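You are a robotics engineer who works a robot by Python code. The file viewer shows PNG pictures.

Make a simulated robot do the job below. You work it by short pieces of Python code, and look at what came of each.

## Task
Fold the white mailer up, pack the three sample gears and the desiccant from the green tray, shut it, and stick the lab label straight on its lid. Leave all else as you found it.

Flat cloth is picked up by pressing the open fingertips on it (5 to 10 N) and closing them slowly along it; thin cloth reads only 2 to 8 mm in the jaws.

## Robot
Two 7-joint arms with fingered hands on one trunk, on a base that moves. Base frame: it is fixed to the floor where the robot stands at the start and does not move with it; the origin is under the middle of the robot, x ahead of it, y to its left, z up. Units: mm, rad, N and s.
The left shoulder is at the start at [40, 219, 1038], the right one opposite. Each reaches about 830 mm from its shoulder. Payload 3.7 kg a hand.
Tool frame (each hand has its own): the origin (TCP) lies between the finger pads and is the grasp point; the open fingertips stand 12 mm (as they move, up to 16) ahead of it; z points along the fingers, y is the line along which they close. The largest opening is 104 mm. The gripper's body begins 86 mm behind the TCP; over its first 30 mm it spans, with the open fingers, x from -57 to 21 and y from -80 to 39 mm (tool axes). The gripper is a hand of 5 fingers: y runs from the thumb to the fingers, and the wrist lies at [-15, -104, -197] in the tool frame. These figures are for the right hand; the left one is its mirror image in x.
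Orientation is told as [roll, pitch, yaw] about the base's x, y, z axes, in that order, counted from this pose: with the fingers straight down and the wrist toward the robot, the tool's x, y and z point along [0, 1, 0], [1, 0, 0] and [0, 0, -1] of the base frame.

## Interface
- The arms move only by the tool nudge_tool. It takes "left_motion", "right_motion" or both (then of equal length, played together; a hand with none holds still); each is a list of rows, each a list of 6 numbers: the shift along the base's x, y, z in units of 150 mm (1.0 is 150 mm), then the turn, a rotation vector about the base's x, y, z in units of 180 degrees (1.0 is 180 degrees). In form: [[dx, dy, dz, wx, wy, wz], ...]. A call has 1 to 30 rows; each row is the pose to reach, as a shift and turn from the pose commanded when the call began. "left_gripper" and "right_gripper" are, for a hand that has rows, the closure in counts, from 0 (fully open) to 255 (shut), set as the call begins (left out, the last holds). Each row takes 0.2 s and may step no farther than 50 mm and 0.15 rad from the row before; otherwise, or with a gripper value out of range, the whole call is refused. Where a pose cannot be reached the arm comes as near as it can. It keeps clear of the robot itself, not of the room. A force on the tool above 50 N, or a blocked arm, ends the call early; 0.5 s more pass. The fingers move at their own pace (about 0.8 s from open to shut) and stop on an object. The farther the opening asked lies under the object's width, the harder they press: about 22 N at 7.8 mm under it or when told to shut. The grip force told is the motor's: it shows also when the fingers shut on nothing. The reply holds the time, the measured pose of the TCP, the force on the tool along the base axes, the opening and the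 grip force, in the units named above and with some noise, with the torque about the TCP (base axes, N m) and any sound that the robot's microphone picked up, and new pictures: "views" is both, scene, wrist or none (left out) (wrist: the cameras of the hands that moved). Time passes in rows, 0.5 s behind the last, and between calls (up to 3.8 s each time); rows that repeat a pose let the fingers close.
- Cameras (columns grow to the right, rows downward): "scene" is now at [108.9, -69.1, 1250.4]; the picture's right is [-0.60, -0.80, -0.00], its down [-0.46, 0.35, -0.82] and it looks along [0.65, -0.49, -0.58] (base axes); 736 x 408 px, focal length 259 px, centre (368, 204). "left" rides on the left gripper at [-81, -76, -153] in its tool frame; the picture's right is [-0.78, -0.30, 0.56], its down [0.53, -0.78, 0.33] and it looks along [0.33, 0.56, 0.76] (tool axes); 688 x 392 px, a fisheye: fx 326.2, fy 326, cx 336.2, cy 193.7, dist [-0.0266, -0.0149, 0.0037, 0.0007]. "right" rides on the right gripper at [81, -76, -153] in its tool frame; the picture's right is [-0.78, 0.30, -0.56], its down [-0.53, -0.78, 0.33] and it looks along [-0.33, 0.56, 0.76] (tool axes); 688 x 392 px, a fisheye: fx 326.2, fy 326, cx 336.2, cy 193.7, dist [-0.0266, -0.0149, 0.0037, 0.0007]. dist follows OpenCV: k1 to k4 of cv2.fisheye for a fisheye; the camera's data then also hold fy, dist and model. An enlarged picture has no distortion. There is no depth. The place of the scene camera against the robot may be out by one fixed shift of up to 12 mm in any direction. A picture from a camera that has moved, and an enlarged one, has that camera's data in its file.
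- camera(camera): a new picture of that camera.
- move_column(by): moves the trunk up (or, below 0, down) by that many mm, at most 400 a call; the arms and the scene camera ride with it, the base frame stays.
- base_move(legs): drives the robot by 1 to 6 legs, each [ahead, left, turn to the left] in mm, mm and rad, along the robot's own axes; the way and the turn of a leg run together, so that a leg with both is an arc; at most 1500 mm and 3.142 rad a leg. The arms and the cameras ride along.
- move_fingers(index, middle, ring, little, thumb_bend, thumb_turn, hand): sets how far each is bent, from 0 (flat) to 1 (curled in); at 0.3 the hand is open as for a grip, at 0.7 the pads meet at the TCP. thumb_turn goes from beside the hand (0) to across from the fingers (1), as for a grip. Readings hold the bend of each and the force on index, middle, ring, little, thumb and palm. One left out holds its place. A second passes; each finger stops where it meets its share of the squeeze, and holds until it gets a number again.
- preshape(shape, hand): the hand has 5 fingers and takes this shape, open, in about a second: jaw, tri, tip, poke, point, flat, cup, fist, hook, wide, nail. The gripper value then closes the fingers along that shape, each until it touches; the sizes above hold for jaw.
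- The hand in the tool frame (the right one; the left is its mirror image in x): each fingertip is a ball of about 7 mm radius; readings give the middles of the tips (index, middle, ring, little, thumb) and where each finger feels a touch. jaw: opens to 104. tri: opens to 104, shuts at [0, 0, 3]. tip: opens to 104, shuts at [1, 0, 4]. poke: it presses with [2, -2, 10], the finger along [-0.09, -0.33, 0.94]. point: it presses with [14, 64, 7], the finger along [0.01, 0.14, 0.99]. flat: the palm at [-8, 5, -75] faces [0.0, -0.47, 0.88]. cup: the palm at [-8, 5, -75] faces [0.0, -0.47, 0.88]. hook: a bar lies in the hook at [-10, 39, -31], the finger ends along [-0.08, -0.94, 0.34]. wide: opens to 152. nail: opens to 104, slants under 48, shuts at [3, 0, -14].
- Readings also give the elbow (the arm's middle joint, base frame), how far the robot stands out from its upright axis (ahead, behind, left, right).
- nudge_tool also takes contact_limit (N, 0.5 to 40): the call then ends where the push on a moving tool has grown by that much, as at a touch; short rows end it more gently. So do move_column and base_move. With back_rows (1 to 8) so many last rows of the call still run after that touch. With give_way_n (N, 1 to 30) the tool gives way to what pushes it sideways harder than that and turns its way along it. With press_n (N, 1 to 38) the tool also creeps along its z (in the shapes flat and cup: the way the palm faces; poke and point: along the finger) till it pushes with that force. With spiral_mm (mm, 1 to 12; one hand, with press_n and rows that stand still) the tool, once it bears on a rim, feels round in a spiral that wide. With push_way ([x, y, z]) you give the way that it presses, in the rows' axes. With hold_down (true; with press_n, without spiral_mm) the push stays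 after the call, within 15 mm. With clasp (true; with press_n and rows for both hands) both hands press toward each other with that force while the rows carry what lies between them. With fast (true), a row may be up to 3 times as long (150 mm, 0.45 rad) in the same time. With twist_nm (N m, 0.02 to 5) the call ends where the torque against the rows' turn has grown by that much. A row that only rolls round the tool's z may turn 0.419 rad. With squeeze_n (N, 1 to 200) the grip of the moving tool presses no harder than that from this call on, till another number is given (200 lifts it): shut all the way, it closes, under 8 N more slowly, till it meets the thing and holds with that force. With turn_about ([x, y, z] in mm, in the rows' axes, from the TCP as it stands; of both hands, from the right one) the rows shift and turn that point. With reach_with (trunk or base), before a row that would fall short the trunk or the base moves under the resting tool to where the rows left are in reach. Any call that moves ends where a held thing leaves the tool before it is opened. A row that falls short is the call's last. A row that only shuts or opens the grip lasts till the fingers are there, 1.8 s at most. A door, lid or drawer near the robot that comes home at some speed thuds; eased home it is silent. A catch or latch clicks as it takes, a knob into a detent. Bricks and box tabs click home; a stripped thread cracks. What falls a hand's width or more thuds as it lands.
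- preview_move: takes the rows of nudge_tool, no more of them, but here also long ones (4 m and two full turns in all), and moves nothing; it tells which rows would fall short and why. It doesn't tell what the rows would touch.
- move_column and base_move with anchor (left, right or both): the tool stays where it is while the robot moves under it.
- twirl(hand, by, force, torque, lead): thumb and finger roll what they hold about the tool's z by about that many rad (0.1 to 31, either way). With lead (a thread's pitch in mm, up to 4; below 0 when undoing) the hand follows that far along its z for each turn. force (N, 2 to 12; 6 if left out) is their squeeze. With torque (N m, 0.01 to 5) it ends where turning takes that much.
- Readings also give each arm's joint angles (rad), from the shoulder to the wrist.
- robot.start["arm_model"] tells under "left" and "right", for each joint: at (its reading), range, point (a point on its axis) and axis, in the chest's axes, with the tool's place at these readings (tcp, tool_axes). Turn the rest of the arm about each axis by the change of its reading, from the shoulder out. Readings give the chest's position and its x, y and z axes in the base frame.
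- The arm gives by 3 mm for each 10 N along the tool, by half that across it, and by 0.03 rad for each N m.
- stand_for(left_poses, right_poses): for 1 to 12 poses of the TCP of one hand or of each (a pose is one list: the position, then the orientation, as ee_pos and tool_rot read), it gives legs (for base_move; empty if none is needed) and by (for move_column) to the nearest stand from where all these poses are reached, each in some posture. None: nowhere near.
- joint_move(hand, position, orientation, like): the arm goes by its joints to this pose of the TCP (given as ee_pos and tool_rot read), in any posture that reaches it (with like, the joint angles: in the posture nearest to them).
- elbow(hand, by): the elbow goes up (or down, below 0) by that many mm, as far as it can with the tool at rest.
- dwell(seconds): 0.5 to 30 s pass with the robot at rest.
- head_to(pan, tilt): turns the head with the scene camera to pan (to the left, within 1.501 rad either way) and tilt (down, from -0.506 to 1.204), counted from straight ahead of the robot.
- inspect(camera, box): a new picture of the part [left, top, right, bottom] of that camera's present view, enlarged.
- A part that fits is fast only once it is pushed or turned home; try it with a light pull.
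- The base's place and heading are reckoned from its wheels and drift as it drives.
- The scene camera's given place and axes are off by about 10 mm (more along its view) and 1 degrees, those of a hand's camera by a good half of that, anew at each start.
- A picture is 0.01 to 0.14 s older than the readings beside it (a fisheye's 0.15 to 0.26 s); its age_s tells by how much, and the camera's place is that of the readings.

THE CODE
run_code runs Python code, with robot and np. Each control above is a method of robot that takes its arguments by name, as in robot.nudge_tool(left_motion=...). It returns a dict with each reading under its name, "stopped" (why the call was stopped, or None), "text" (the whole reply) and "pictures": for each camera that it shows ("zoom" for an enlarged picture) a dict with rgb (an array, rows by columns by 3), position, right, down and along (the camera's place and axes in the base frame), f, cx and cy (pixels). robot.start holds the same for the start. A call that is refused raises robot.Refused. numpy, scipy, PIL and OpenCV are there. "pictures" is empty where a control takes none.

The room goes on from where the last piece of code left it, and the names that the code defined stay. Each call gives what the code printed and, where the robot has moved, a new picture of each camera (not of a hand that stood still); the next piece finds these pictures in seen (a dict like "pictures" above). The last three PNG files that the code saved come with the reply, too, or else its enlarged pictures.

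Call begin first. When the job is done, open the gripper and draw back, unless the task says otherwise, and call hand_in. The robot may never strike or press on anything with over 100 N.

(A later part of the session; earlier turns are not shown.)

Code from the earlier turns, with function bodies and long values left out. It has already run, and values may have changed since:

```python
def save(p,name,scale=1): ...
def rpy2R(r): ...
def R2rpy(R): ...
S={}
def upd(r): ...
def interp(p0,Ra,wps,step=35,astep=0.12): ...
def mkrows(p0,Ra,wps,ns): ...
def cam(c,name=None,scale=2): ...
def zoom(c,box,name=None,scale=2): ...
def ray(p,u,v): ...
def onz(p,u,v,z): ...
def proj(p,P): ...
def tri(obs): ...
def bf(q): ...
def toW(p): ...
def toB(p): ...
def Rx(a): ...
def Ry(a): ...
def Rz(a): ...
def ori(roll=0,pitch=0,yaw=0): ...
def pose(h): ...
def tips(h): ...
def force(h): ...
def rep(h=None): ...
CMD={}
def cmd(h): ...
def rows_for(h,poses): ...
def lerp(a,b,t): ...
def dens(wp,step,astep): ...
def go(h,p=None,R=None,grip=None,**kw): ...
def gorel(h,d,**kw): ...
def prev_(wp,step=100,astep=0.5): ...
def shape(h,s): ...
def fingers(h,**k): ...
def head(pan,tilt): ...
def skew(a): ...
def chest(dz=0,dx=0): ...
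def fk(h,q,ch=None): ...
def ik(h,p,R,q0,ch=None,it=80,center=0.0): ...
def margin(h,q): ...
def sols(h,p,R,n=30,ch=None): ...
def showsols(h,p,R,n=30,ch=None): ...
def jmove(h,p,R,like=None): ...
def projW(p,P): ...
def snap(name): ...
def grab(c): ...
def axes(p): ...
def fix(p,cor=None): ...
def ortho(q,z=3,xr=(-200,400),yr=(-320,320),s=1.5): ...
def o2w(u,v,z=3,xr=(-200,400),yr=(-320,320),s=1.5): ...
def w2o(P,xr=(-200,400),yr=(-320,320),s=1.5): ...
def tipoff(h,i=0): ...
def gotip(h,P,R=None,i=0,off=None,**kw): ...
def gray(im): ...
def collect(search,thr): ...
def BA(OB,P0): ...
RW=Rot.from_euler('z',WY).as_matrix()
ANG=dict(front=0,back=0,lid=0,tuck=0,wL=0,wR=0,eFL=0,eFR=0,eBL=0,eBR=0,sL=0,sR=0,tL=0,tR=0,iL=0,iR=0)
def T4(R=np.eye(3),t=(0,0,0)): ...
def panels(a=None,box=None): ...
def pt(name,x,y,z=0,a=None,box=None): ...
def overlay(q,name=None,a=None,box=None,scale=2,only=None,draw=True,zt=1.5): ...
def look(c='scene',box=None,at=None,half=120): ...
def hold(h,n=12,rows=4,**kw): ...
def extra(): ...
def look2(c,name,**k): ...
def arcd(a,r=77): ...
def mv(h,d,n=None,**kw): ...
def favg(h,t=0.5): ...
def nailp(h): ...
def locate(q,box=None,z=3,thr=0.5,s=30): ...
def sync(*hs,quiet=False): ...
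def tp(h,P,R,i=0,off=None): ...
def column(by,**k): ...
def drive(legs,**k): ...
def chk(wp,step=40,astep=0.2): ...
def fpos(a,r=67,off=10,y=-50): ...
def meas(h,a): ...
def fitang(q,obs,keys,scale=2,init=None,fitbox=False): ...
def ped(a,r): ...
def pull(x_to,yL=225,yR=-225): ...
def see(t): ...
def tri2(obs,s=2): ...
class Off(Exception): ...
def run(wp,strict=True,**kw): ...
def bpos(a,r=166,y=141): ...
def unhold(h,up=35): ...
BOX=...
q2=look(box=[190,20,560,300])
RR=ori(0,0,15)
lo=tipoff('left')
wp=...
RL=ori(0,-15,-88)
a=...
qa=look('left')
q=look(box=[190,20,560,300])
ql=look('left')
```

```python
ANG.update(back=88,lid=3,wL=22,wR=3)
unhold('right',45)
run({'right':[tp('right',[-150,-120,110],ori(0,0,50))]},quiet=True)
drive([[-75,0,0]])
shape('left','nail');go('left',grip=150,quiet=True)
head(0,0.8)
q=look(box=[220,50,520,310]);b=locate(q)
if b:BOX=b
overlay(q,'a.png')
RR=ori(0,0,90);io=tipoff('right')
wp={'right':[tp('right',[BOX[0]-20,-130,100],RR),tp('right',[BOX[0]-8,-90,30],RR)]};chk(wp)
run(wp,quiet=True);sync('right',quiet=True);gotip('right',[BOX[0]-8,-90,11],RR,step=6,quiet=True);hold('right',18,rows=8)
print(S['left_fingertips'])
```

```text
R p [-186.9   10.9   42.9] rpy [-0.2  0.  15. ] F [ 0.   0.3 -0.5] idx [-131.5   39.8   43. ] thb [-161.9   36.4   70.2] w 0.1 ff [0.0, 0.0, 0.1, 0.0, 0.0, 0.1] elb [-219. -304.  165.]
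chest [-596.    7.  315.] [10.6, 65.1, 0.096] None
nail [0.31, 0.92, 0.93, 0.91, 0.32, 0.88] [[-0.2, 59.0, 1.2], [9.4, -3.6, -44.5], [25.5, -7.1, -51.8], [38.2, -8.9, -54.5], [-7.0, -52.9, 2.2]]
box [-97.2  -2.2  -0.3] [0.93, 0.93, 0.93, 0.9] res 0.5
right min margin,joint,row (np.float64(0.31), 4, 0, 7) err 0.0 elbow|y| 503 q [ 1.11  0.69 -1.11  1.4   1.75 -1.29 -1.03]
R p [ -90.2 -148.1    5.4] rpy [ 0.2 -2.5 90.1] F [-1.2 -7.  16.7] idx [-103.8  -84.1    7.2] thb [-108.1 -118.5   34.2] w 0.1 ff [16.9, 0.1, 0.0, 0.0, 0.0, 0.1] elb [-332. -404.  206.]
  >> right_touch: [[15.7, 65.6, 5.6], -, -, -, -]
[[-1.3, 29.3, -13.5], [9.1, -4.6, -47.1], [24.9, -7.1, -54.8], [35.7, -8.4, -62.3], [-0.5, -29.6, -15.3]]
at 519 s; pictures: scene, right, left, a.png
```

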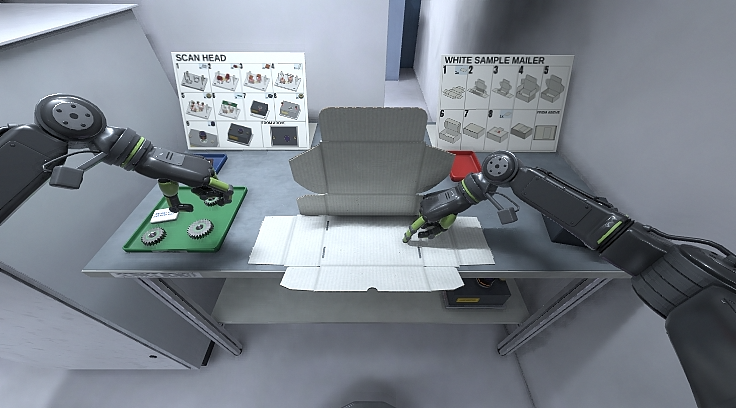

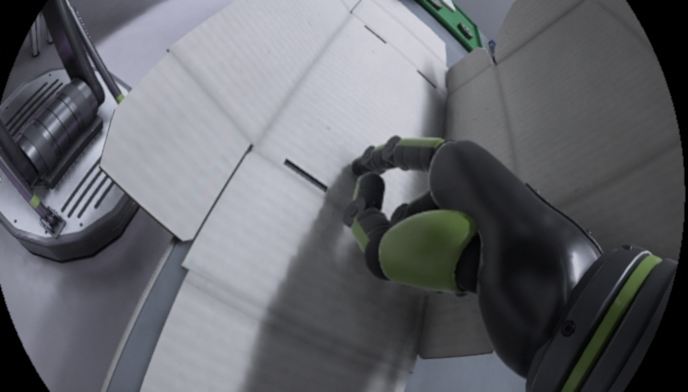

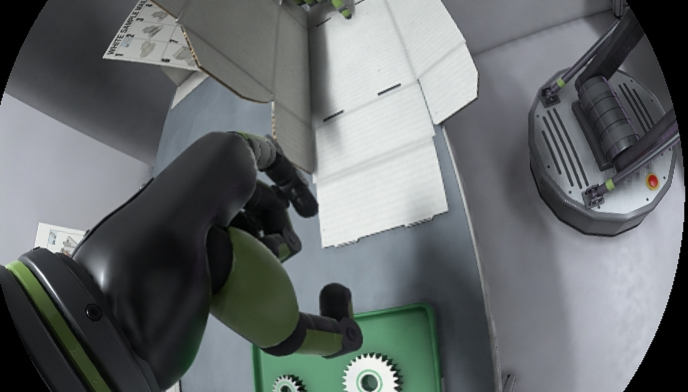

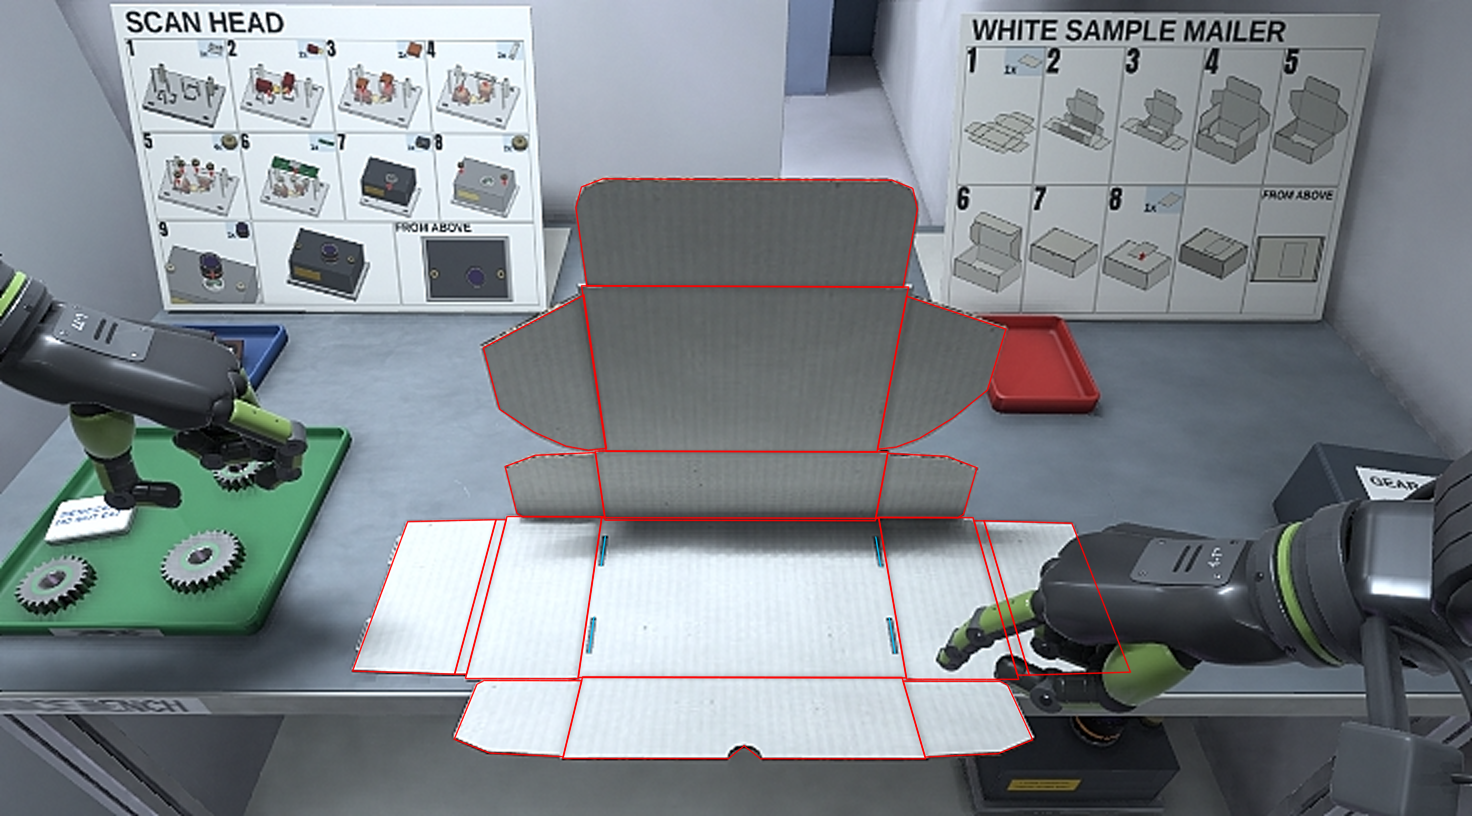

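```python
def hold2(h,n=15,first=True):
    if first: hold(h,n,rows=8)
    for i in range(2):
        F=favg(h);F[2]=0
        if np.linalg.norm(F)<2: break
        d=RW@F*0.55/150
        upd(robot.nudge_tool(**{h+'_motion':[[float(x) for x in list(d*min(1,(k+1)/2))]+[0,0,0] for k in range(5)]},press_n=n,hold_down=True));CMD.pop(h,None);rep(h)
hold2('right',17,first=False)
q=look(box=[220,50,520,310]);b=locate(q)
if b:BOX=b
toff=tipoff('left',4);RT=ori(0,-15,-8);Y=30
wp={'left':[([-190,200,110],ori(0,-5,-30)),tp('left',[-272,Y,70],RT,4),tp('left',[-272,Y,2],RT,4)]};chk(wp)
run(wp,quiet=True);sync('left',quiet=True)
gotip('left',fpos(8,65,y=Y),RT,off=toff,step=8,contact_limit=4)
for a in(20,35,50,65,80,95,110):
    RT=ori(0,-15+min(1,max(0,(a-30)/60))*12,-8)
    run({'left':[tp('left',fpos(a-d,63,y=Y),RT,off=toff) for d in(10,5,0)]},step=8,quiet=True);F=favg('left');t=tips('left')[4]
    print(a,F.round(1),t.round(0),S['left_finger forces'],force('right').round(1))
    if np.linalg.norm(F)>8: break
ql=look('right');overlay(ql,'b.png',a={'front':a-6})
q=look(box=[220,50,520,310]);overlay(q,'a.png',a={'front':a-6})
```

```text
R p [ -91.1 -149.8    3.7] rpy [ 0.1 -2.5 90.1] F [-0.5 -3.7 15.1] idx [-105.2  -84.8    7.5] thb [-109.1 -120.2   32.4] w 0.0 ff [15.2, 0.1, 0.0, 0.1, 0.0, 0.0] elb [-333. -407.  205.]
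  >> right_touch: [[15.8, 67.7, 3.9], -, -, -, -]
R p [ -90.7 -149.9    4.4] rpy [ 0.1 -2.7 89.7] F [-0.4 -2.6 17.2] idx [-105.   -86.3    8.9] thb [-108.5 -120.4   33.3] w 0.0 ff [17.6, 0.0, 0.0, 0.1, 0.0, 0.1] elb [-333. -405.  205.]
  >> right_touch: [[16.0, 67.9, 4.2], -, -, -, -]
box [-96.8  -2.1  -0.3] [0.92, 0.9, 0.33, 0.93] res 0.6
left min margin,joint,row (np.float64(0.03), 4, 7, 11) err 0.061 elbow|y| 525 q [ 0.66  0.46 -1.43  2.32 -0.17 -1.73  1.32]
!! off left 148.0 0.262
L p [-210.5  132.8   93.1] rpy [  0.4  -8.7 -21.7] F [0.6 0.1 0.1] idx [-186.   121.6  110.8] thb [-240.1  143.9  103.8] w 42.8 ff [0.0, 0.0, 0.1, 0.0, 0.0, 0.1] elb [-389.  474.  204.]
R p [ -91.5 -148.4    4.7] rpy [ 0.1 -2.9 89.6] F [ 1.1  0.8 18. ] idx [-105.7  -85.8    7.5] thb [-109.3 -118.9   33.6] w 0.0 ff [17.6, 0.1, 0.0, 0.0, 0.0, 0.0] elb [-333. -405.  205.]
  >> left hand out of reach, approached as far as the arm can: row 11 (row 11: joint 4 at its end (1 is at the shoulder); short by 8.0 mm and 0.017 rad)
  >> right_touch: [[16.5, 66.0, 4.7], -, -, -, -]
Traceback (most recent call last):
  File "code62", line 14, in <module>
    run(wp,quiet=True);sync('left',quiet=True)
    ~~~^^^^^^^^^^^^^^^
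  File "code49", line 7, in run
    rep();raise Off('out of reach')
          ^^^^^^^^^^^^^^^^^^^^^^^^^
Off: out of reach
at 526 s; pictures: scene, left, 542_zoom.png
```

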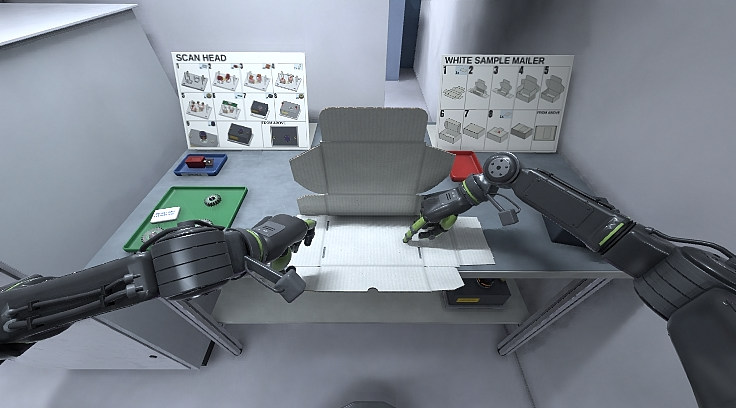

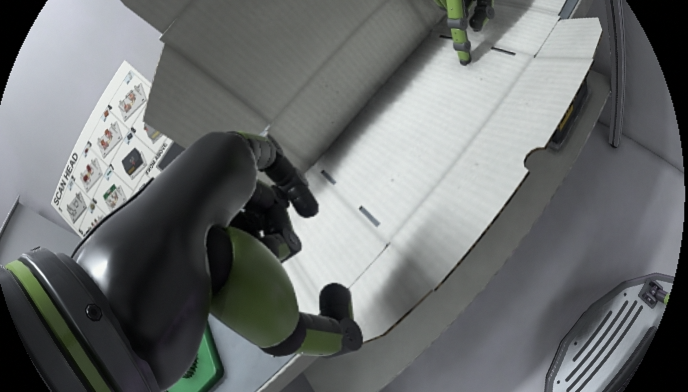

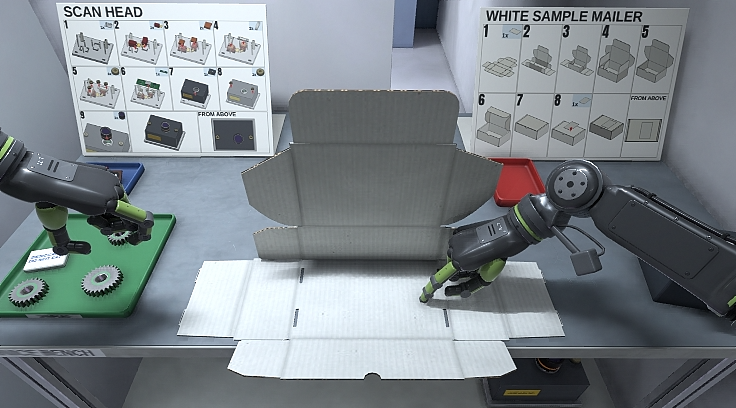

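```python
RT=ori(0,-15,-8)
wp={'left':[tp('left',[-190,110,105],ori(0,-8,-15),4),tp('left',[-205,Y,75],RT,4),tp('left',[-268,Y,45],RT,4),tp('left',[-268,Y,2],RT,4)]};chk(wp);print(prev_(wp)[:300])
```

```text
left min margin,joint,row (np.float64(0.1), 4, 0, 9) err 0.0 elbow|y| 454 q [ 0.6   0.46 -1.37  2.31 -0.19 -1.71  1.26]
every row is in reach
left fingertips at the last pose, as now bent (base frame): [[392.0, 126.0, 834.0], [352.0, 137.0, 858.0], [347.0, 153.0, 865.0], [344.0, 164.0, 872.0], [336.0, 128.0, 821.0]]
at 526 s; pictures: scene
```

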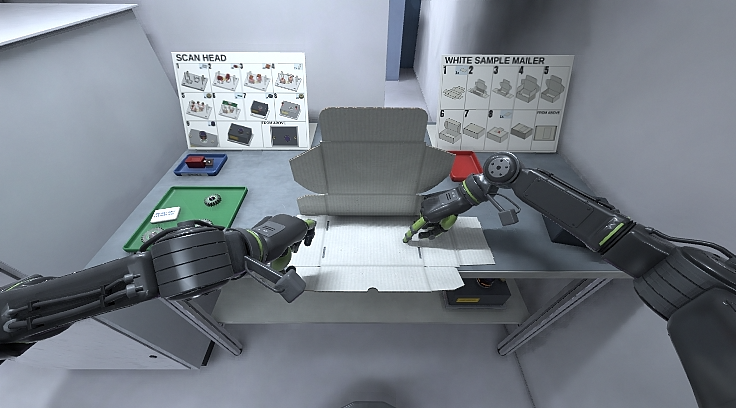

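```python
RT=ori(0,-22,-8)
wp={'left':[tp('left',[-190,110,105],ori(0,-8,-15),4),tp('left',[-205,Y,75],ori(0,-15,-8),4),tp('left',[-264,Y,45],RT,4),tp('left',[-264,Y,12],RT,4)]};chk(wp)
run(wp,quiet=True);sync('left',quiet=True)
gotip('left',[-238,Y,11],RT,off=toff,step=8,contact_limit=4)
for a in(30,45,60,75,90,105,118):
    RT=ori(0,-22+min(1,max(0,(a-30)/60))*18,-8)
    run({'left':[tp('left',fpos(a-d,63,y=Y),RT,off=toff) for d in(10,5,0)]},step=8,quiet=True);F=favg('left');t=tips('left')[4]
    print(a,F.round(1),t.round(0),S['left_finger forces'],force('right').round(1))
    if np.linalg.norm(F)>8: break
ql=look('right');overlay(ql,'b.png',a={'front':a-6})
q=look(box=[220,50,520,310]);overlay(q,'a.png',a={'front':a-6})
```

```text
left min margin,joint,row (np.float64(0.1), 4, 0, 8) err 0.0 elbow|y| 454 q [ 0.44  0.44 -1.27  2.33 -0.41 -1.63  1.13]
L p [-205.8   24.2    8.2] rpy [ -0.1 -21.9  -7.9] F [ 0.1 -0.   0.1] idx [-184.1   19.8   31.7] thb [-238.8   28.3   11.4] w 42.8 ff [0.0, 0.0, 0.0, 0.0, 0.0, 0.0] elb [-346.  354.  110.]
  >> right_touch: [[15.7, 65.8, 4.5], -, -, -, -]
30 [-0.3  1.  -1.3] [-231.   29.   25.] [0.0, 0.0, 0.1, 0.0, 0.7, 0.0] [ 0.3  2.8 16.8]
45 [-0.5  0.9 -2.5] [-224.   29.   39.] [0.0, 0.1, 0.0, 0.0, 2.1, 0.1] [ 1.1  2.4 17.2]
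60 [-1.4  0.6 -2.6] [-213.   28.   50.] [0.0, 0.0, 0.1, 0.1, 2.8, 0.0] [-0.6  3.  17. ]
75 [-3.3  0.5 -3.8] [-200.   27.   60.] [0.0, 0.0, 0.0, 0.0, 3.3, 0.0] [ 0.1  3.9 16.5]
90 [-3.8  0.4 -1.7] [-183.   27.   63.] [0.0, 0.0, 0.1, 0.0, 3.4, 0.0] [ 0.7  2.5 16.6]
105 [-2.7  0.1 -1.3] [-167.   26.   65.] [0.0, 0.1, 0.1, 0.1, 3.4, 0.0] [ 0.8  2.4 16.8]
118 [-3.6 -0.2  0.1] [-152.   27.   64.] [0.0, 0.1, 0.0, 0.1, 3.7, 0.0] [ 1.   2.8 16.2]
at 543 s; pictures: scene, right, left, b.png, a.png
```

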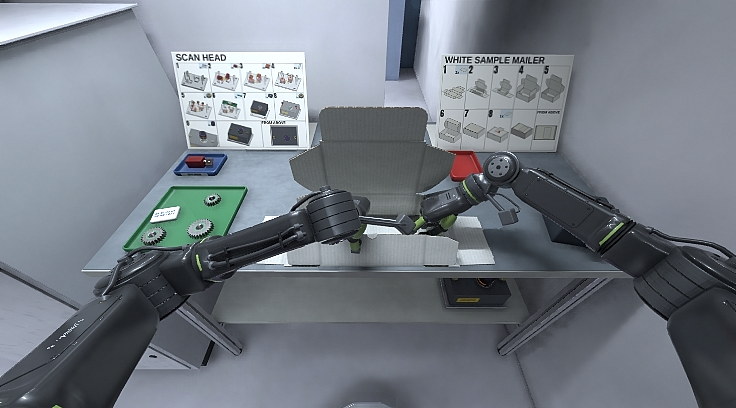

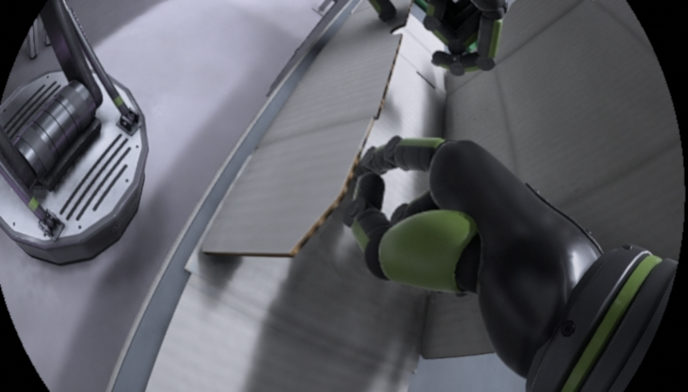

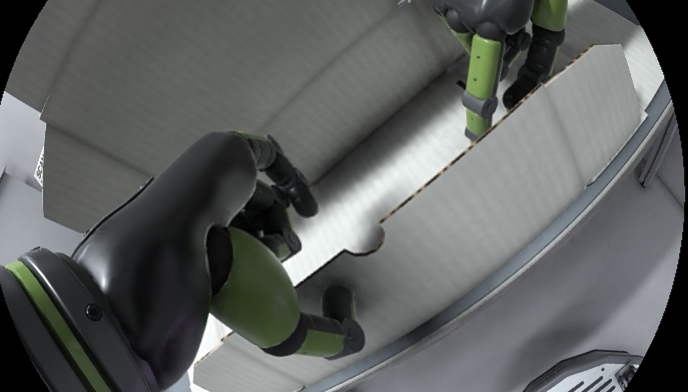

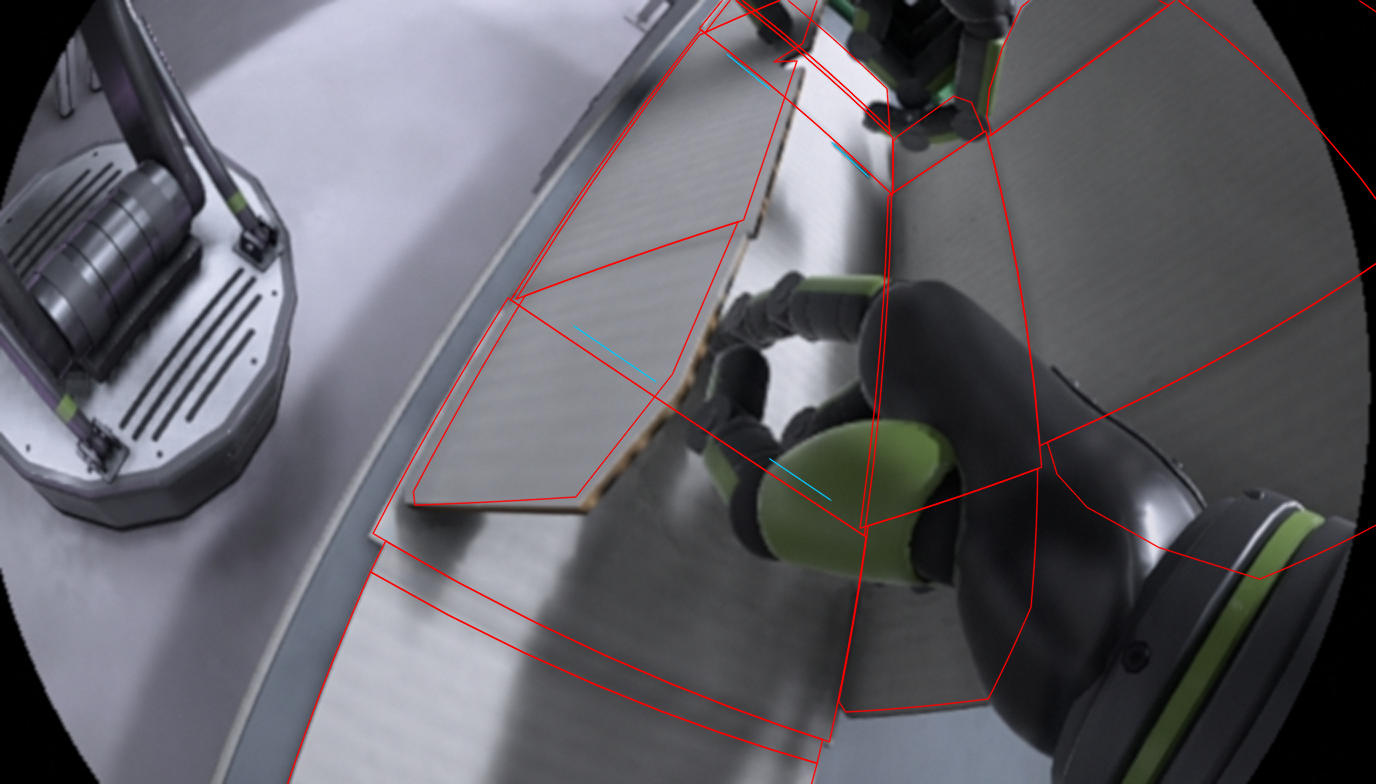

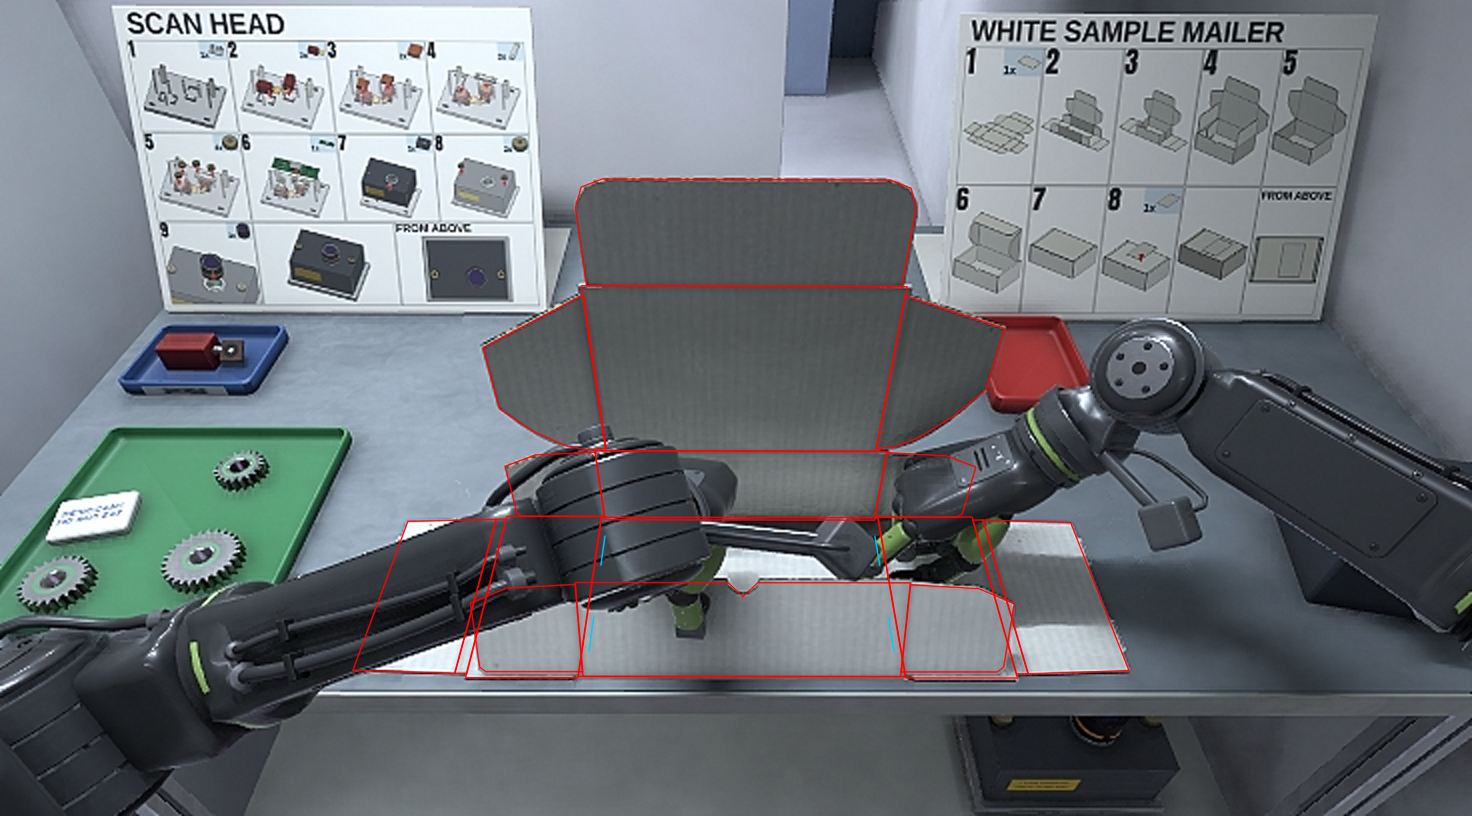

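```python
run({'left':[tp('left',fpos(a,63,y=Y),RT,off=toff) for a in(122,126)]},step=8,contact_limit=4);print(S['right_finger forces'])
qa=look('right');overlay(qa,'c.png',a={'front':122},only=['front','eFR'])
run({'left':[tp('left',fpos(a,63,y=Y),RT,off=toff) for a in(115,100,88,76)]},step=8,quiet=True);upd(robot.dwell(seconds=1))
ql=look('right');overlay(ql,'b.png',a={'front':88},only=['front','eFR'])
q=look(box=[290,190,480,295]);overlay(q,'a.png',a={'front':88},only=['front','eFR','eFL'])
```

```text
L p [-114.3   25.4   48. ] rpy [ 0.2 -4.1 -7.9] F [-3.7  1.1  1.4] idx [-86.5  20.2  63.6] thb [-144.1   27.3   60.3] w 42.7 ff [0.1, 0.0, 0.0, 0.1, 4.1, 0.1] elb [-298.  328.  161.]
  >> left_touch: [-, -, -, -, [0.3, -25.0, -7.0]]
  >> right_touch: [[16.7, 66.2, 5.2], -, -, -, -]
[17.2, 0.0, 0.0, 0.0, 0.0, 0.1]
at 547 s; pictures: scene, right, left, c.png, b.png, a.png
```

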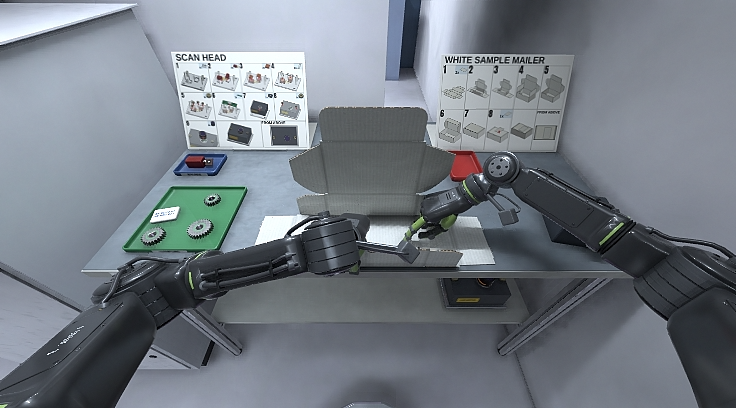

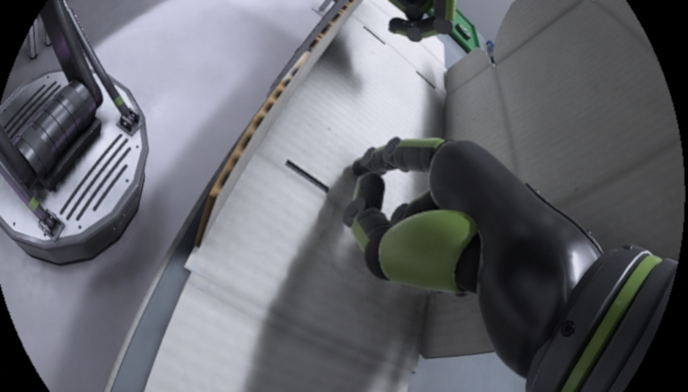

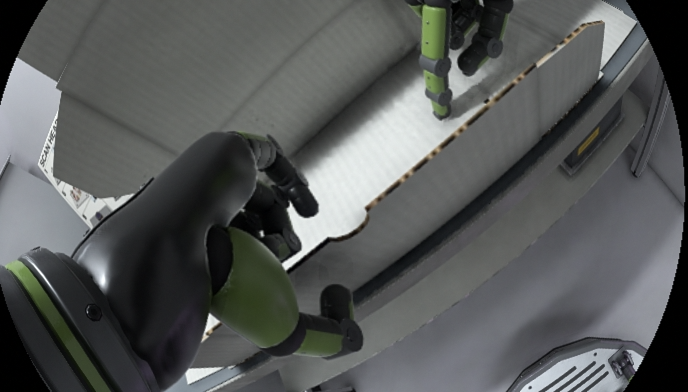

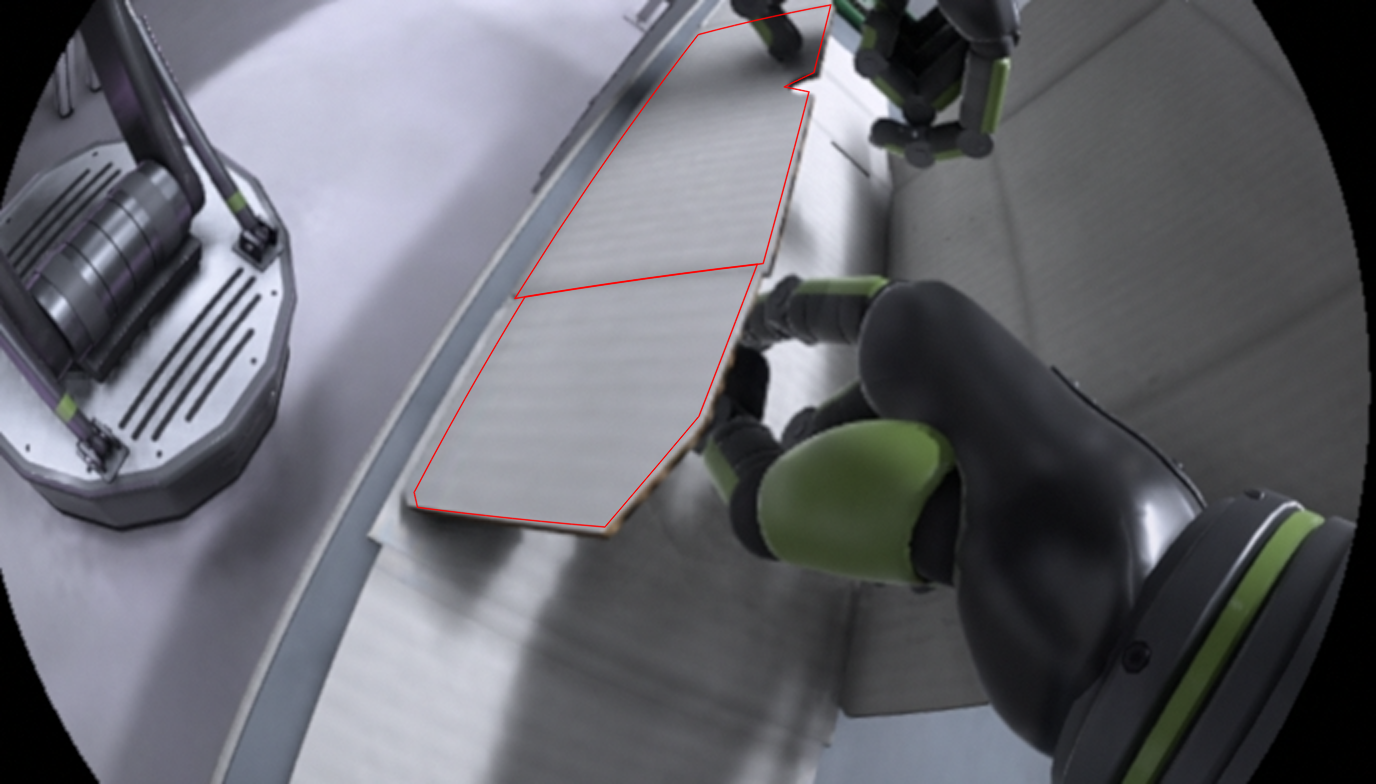

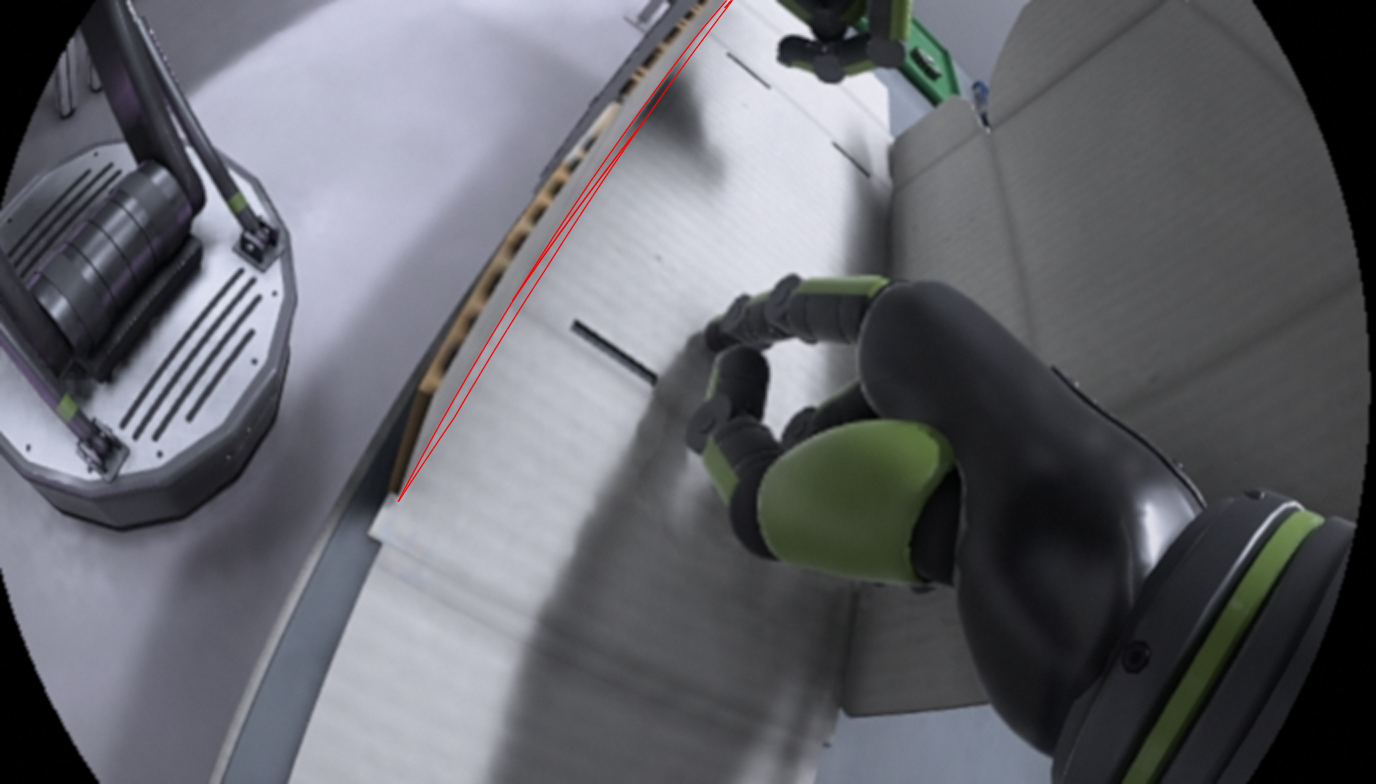

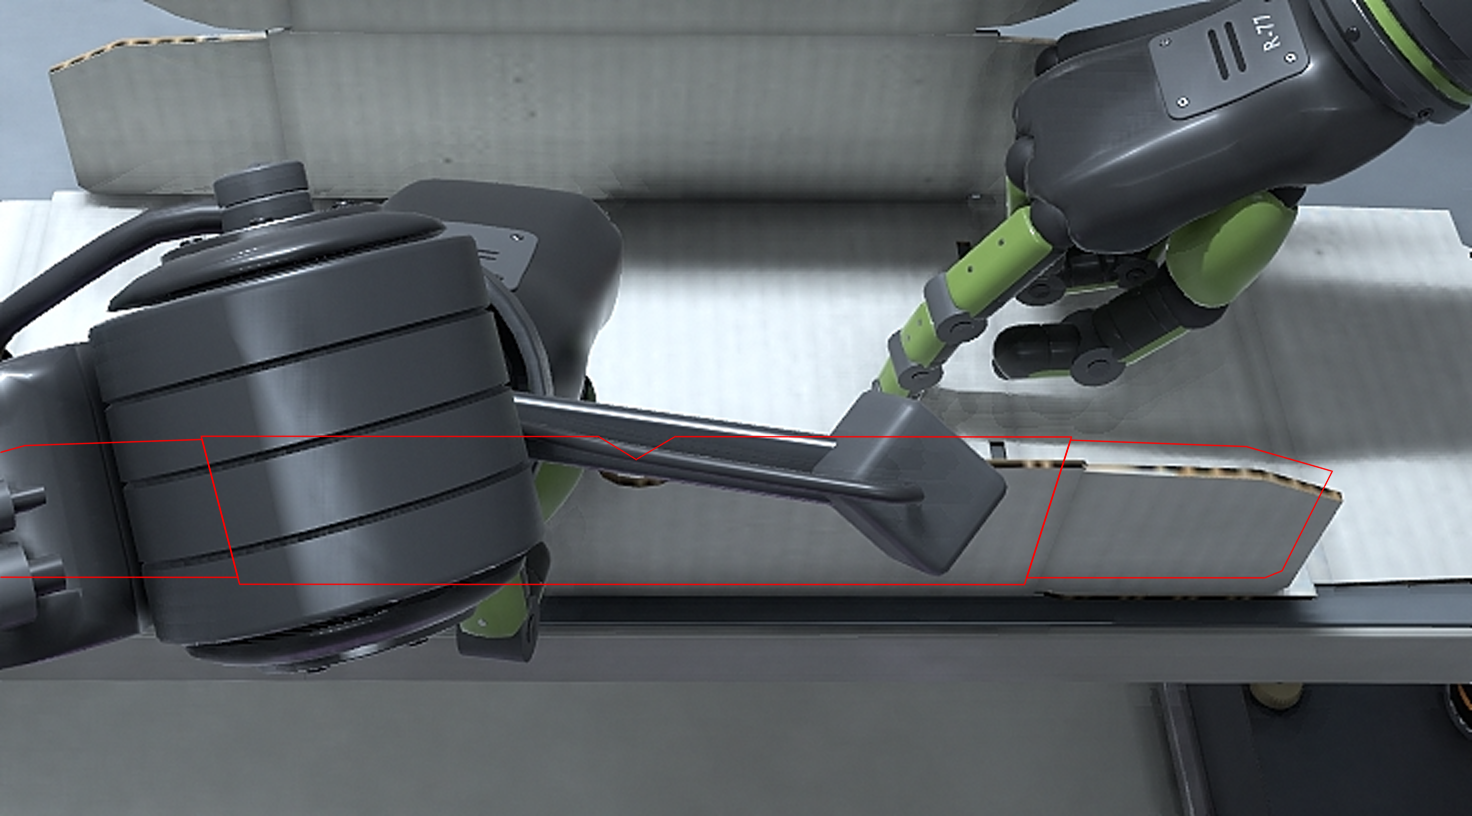

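```python
print(fitang(q,[('front',-77.5,-114,1084,465),('eFR',-61,-73,1340,495)],['front'],init=[85]))
run({'left':[tp('left',fpos(a,63,y=Y),RT,off=toff) for a in(90,105,118,126,133)]},step=8,contact_limit=7);print(S['right_finger forces'])
run({'left':[tp('left',fpos(a,63,y=Y),RT,off=toff) for a in(120,105,90,78)]},step=8,quiet=True)
run({'left':[(cmd('left')[0]+[0,0,50],None),([-140,200,130],ori(0,0,-45))]},quiet=True)
ql=look('right');overlay(ql,'b.png',a={'front':88},only=['front','eFR'],zt=0)
q=look(box=[270,180,480,295]);overlay(q,'a.png',a={'front':88},only=['front','eFR','eFL','base'],zt=0)
```

```text
{'front': np.float64(82.5)} [] res 3.9
[82.497]
L p [-108.6   25.4   43.1] rpy [ 0.2 -4.1 -7.9] F [-4.6  0.2  1.9] idx [-80.8  20.1  58.7] thb [-139.5   29.2   55.9] w 43.3 ff [0.0, 0.1, 0.0, 0.1, 4.6, 0.1] elb [-299.  330.  159.]
  >> left_touch: [-, -, -, -, [2.1, -25.3, -6.3]]
  >> right_touch: [[15.8, 66.6, 5.8], -, -, -, -]
[16.7, 0.1, 0.0, 0.0, 0.0, 0.1]
at 555 s; pictures: scene, right, left, b.png, a.png
```

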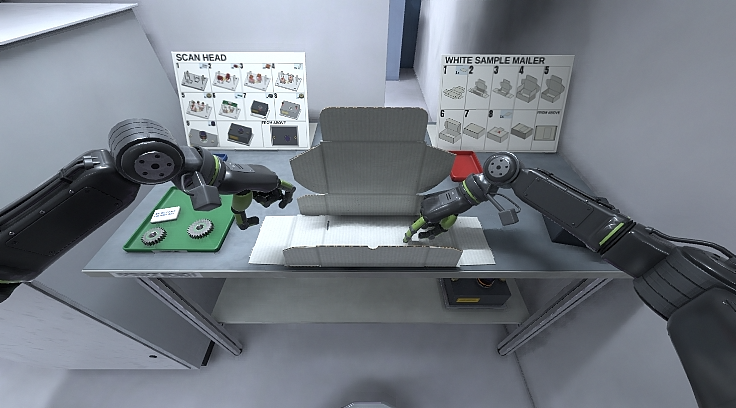

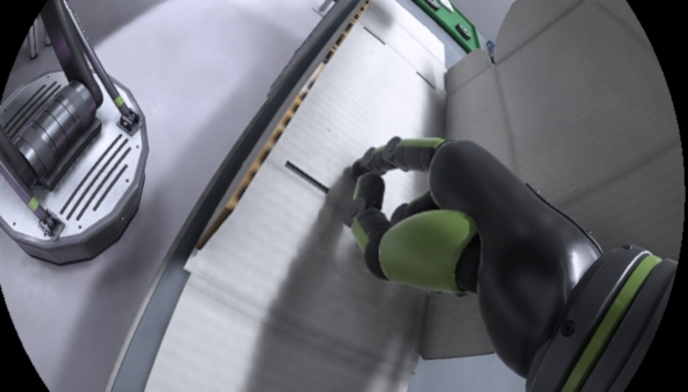

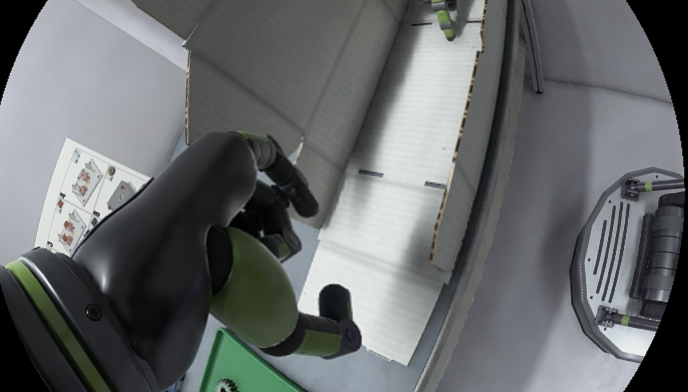

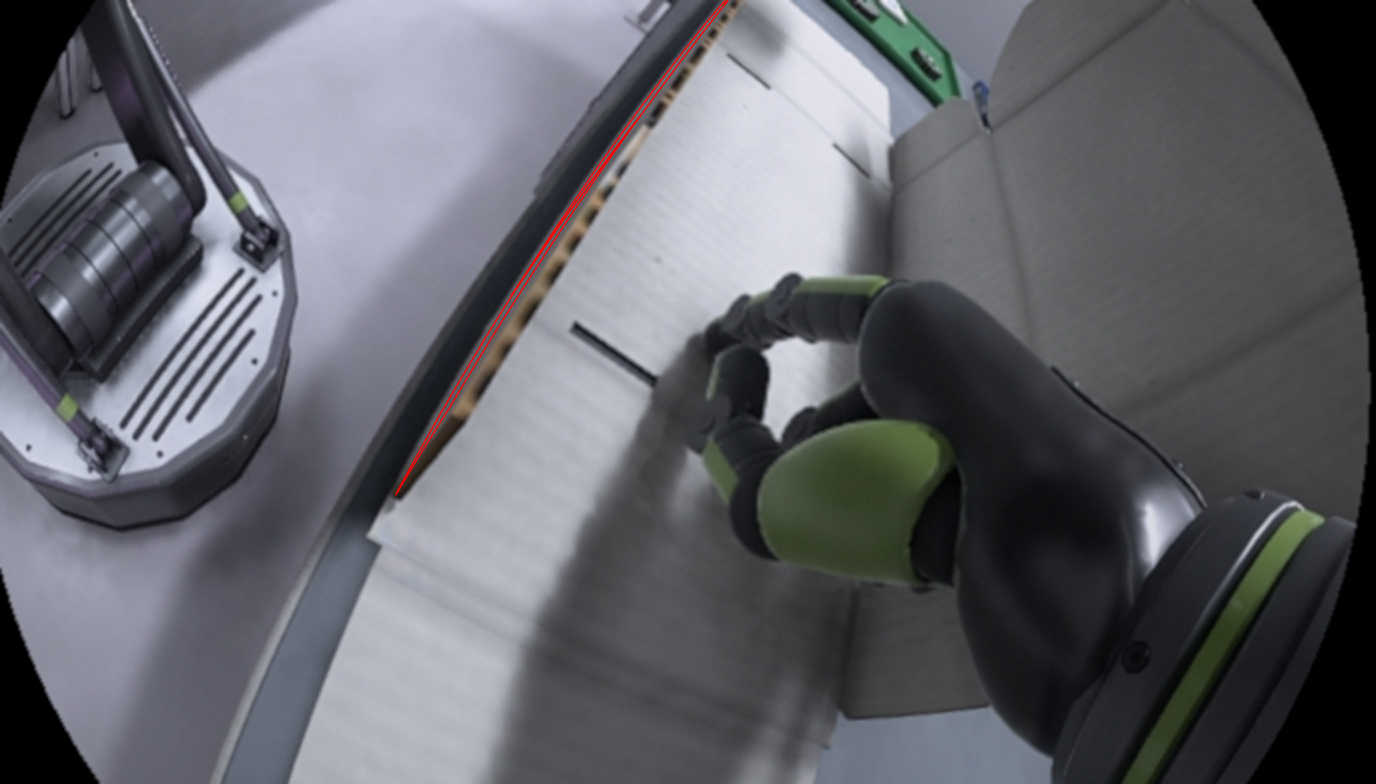

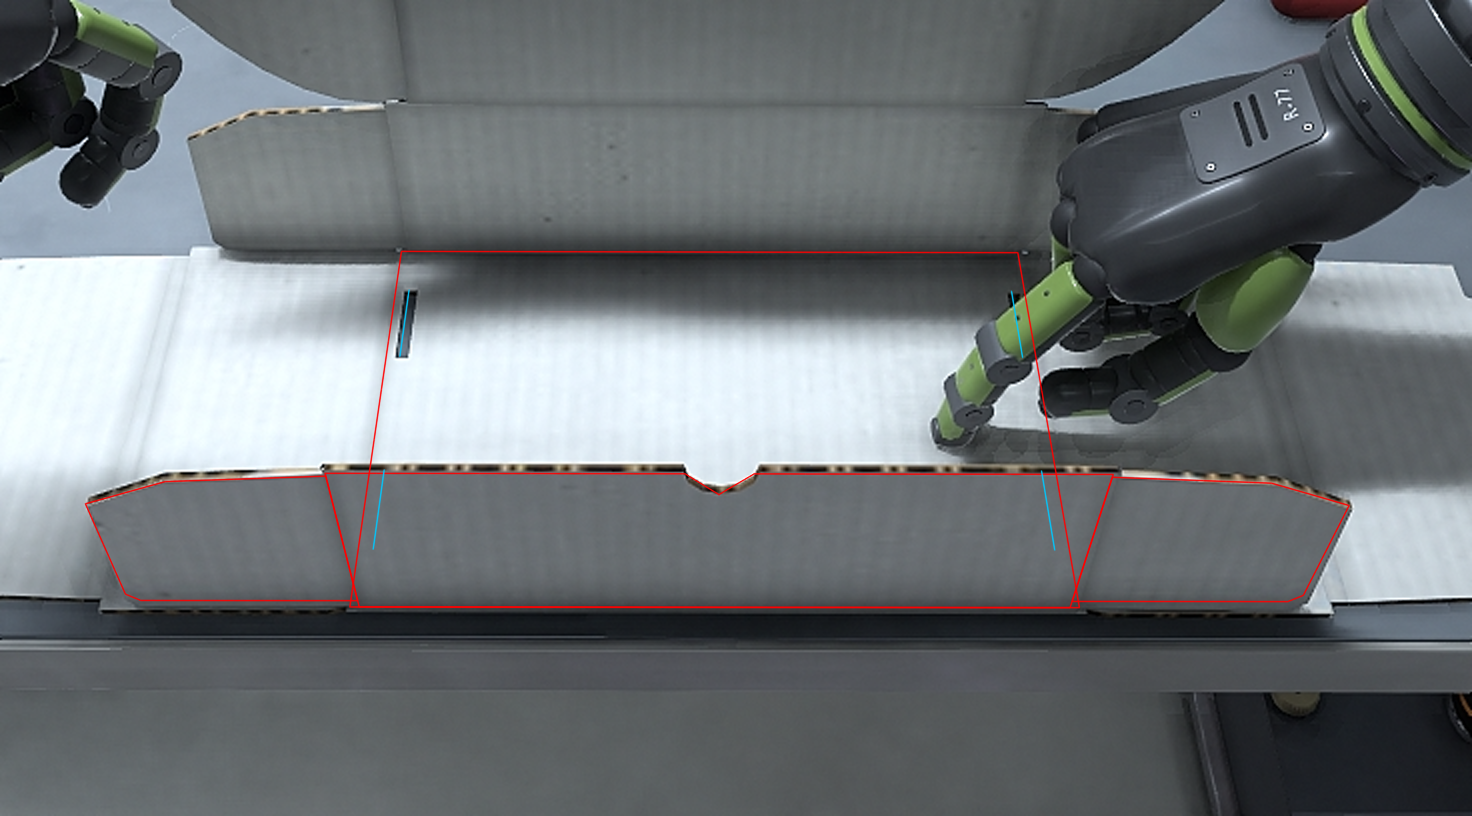

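```python
ANG['front']=90
def settle(h,t=6):
    last=None
    for i in range(int(t/0.7)):
        upd(robot.dwell(seconds=0.7));T=np.array(S[h+'_fingertips'])
        if last is not None and np.abs(T-last).max()<2.0: break
        last=T
    print(h,S[h+'_fingertips'])
def straight(h):
    upd(robot.preshape(shape='point',hand=h));upd(robot.move_fingers(hand=h,index=0.0));settle(h)
go('left',[-120,300,110],ori(0,-5,-80),quiet=True)
straight('left');lo=tipoff('left')
def bw(x,y,z): return Rz(BOX[2])@np.array([x,y,z],float)+[BOX[0],BOX[1],0]
def ear(fb,s,a,r=57,off=9.5,z=40):
    a=np.radians(a);return bw(fb*(76.5-r*np.sin(a)+off*np.cos(a)),s*(114+r*np.cos(a)+off*np.sin(a)),z)
RE=ori(0,-8,-80)
wp={'left':[tp('left',bw(60,235,60),RE),tp('left',bw(100,215,42),RE),tp('left',ear(1,1,-14),RE)]};chk(wp)
```

```text
left [[-12.1, 95.6, -24.8], [8.9, -7.2, -57.2], [24.9, -9.9, -62.1], [36.8, -10.4, -63.9], [-18.2, 29.4, -25.8]]
left min margin,joint,row (np.float64(0.51), 6, 5, 8) err 0.0 elbow|y| 484 q [ 1.07  0.56 -0.78  0.74  1.7  -1.43 -1.43]
at 561 s; pictures: scene, left
```

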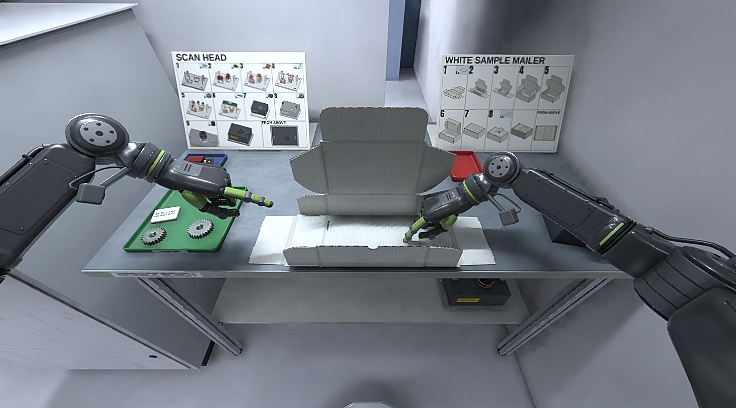

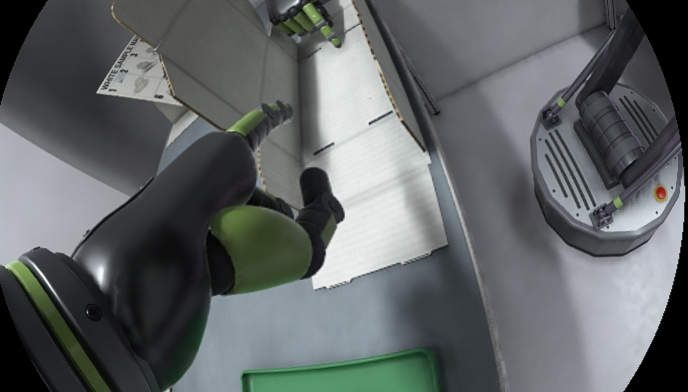

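```python
ear.__defaults__=(57,9.5,46)
def do_ear(h,fb,s,RE,amax=135,a0=-14,log=True):
    o=tipoff(h)
    for aa in (30,60,90,115,amax):
        angs=np.arange(a0+10,aa,10).tolist()+[aa];a0=aa
        run({h:[tp(h,ear(fb,s,a),RE,off=o) for a in angs]},step=10,quiet=True)
        print(aa,force(h).round(1),S[h+'_finger forces'],tips(h)[0].round(0))
        if np.linalg.norm(force(h))>7: print('HIGH');return
    return True
def undo_ear(h,fb,s,RE,amax=135):
    o=tipoff(h)
    run({h:[tp(h,ear(fb,s,a),RE,off=o) for a in np.arange(amax-10,65,-10)]+[tp(h,bw(fb*15,s*190,50),RE,off=o)]},step=12,quiet=True)
run({'left':[tp('left',bw(60,235,65),RE),tp('left',bw(100,215,46),RE),tp('left',ear(1,1,-14),RE)]},quiet=True);sync('left',quiet=True)
ok=do_ear('left',1,1,RE)
q=look(box=[270,170,480,285]);overlay(q,'b.png',a={'eBL':133},only=['eBL','back'],zt=0)
if ok: undo_ear('left',1,1,RE)
q=look(box=[270,170,480,285]);overlay(q,'a.png',a={'eBL':92},only=['eBL','back'],zt=0)
ql=look('left');overlay(ql,'c.png',a={'eBL':92},only=['eBL','back'],zt=0)
```

```text
30 [ 2.2  1.9 -1.1] [2.0, 0.0, 0.1, 0.1, 0.0, 0.1] [-37. 166.  45.]
60 [-0.4  0.7 -0.1] [0.8, 0.0, 0.0, 0.0, 0.0, 0.0] [-58. 149.  47.]
90 [0.2 0.8 0.1] [0.4, 0.0, 0.0, 0.0, 0.1, 0.0] [-79. 122.  43.]
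115 [-0.7 -0.  -0.7] [0.9, 0.0, 0.0, 0.1, 0.0, 0.1] [-67.  93.  52.]
135 [ 0.8  0.2 -0.4] [1.0, 0.0, 0.0, 0.1, 0.0, 0.1] [-58.  75.  54.]
at 577 s; pictures: scene, left, b.png, a.png, c.png
```

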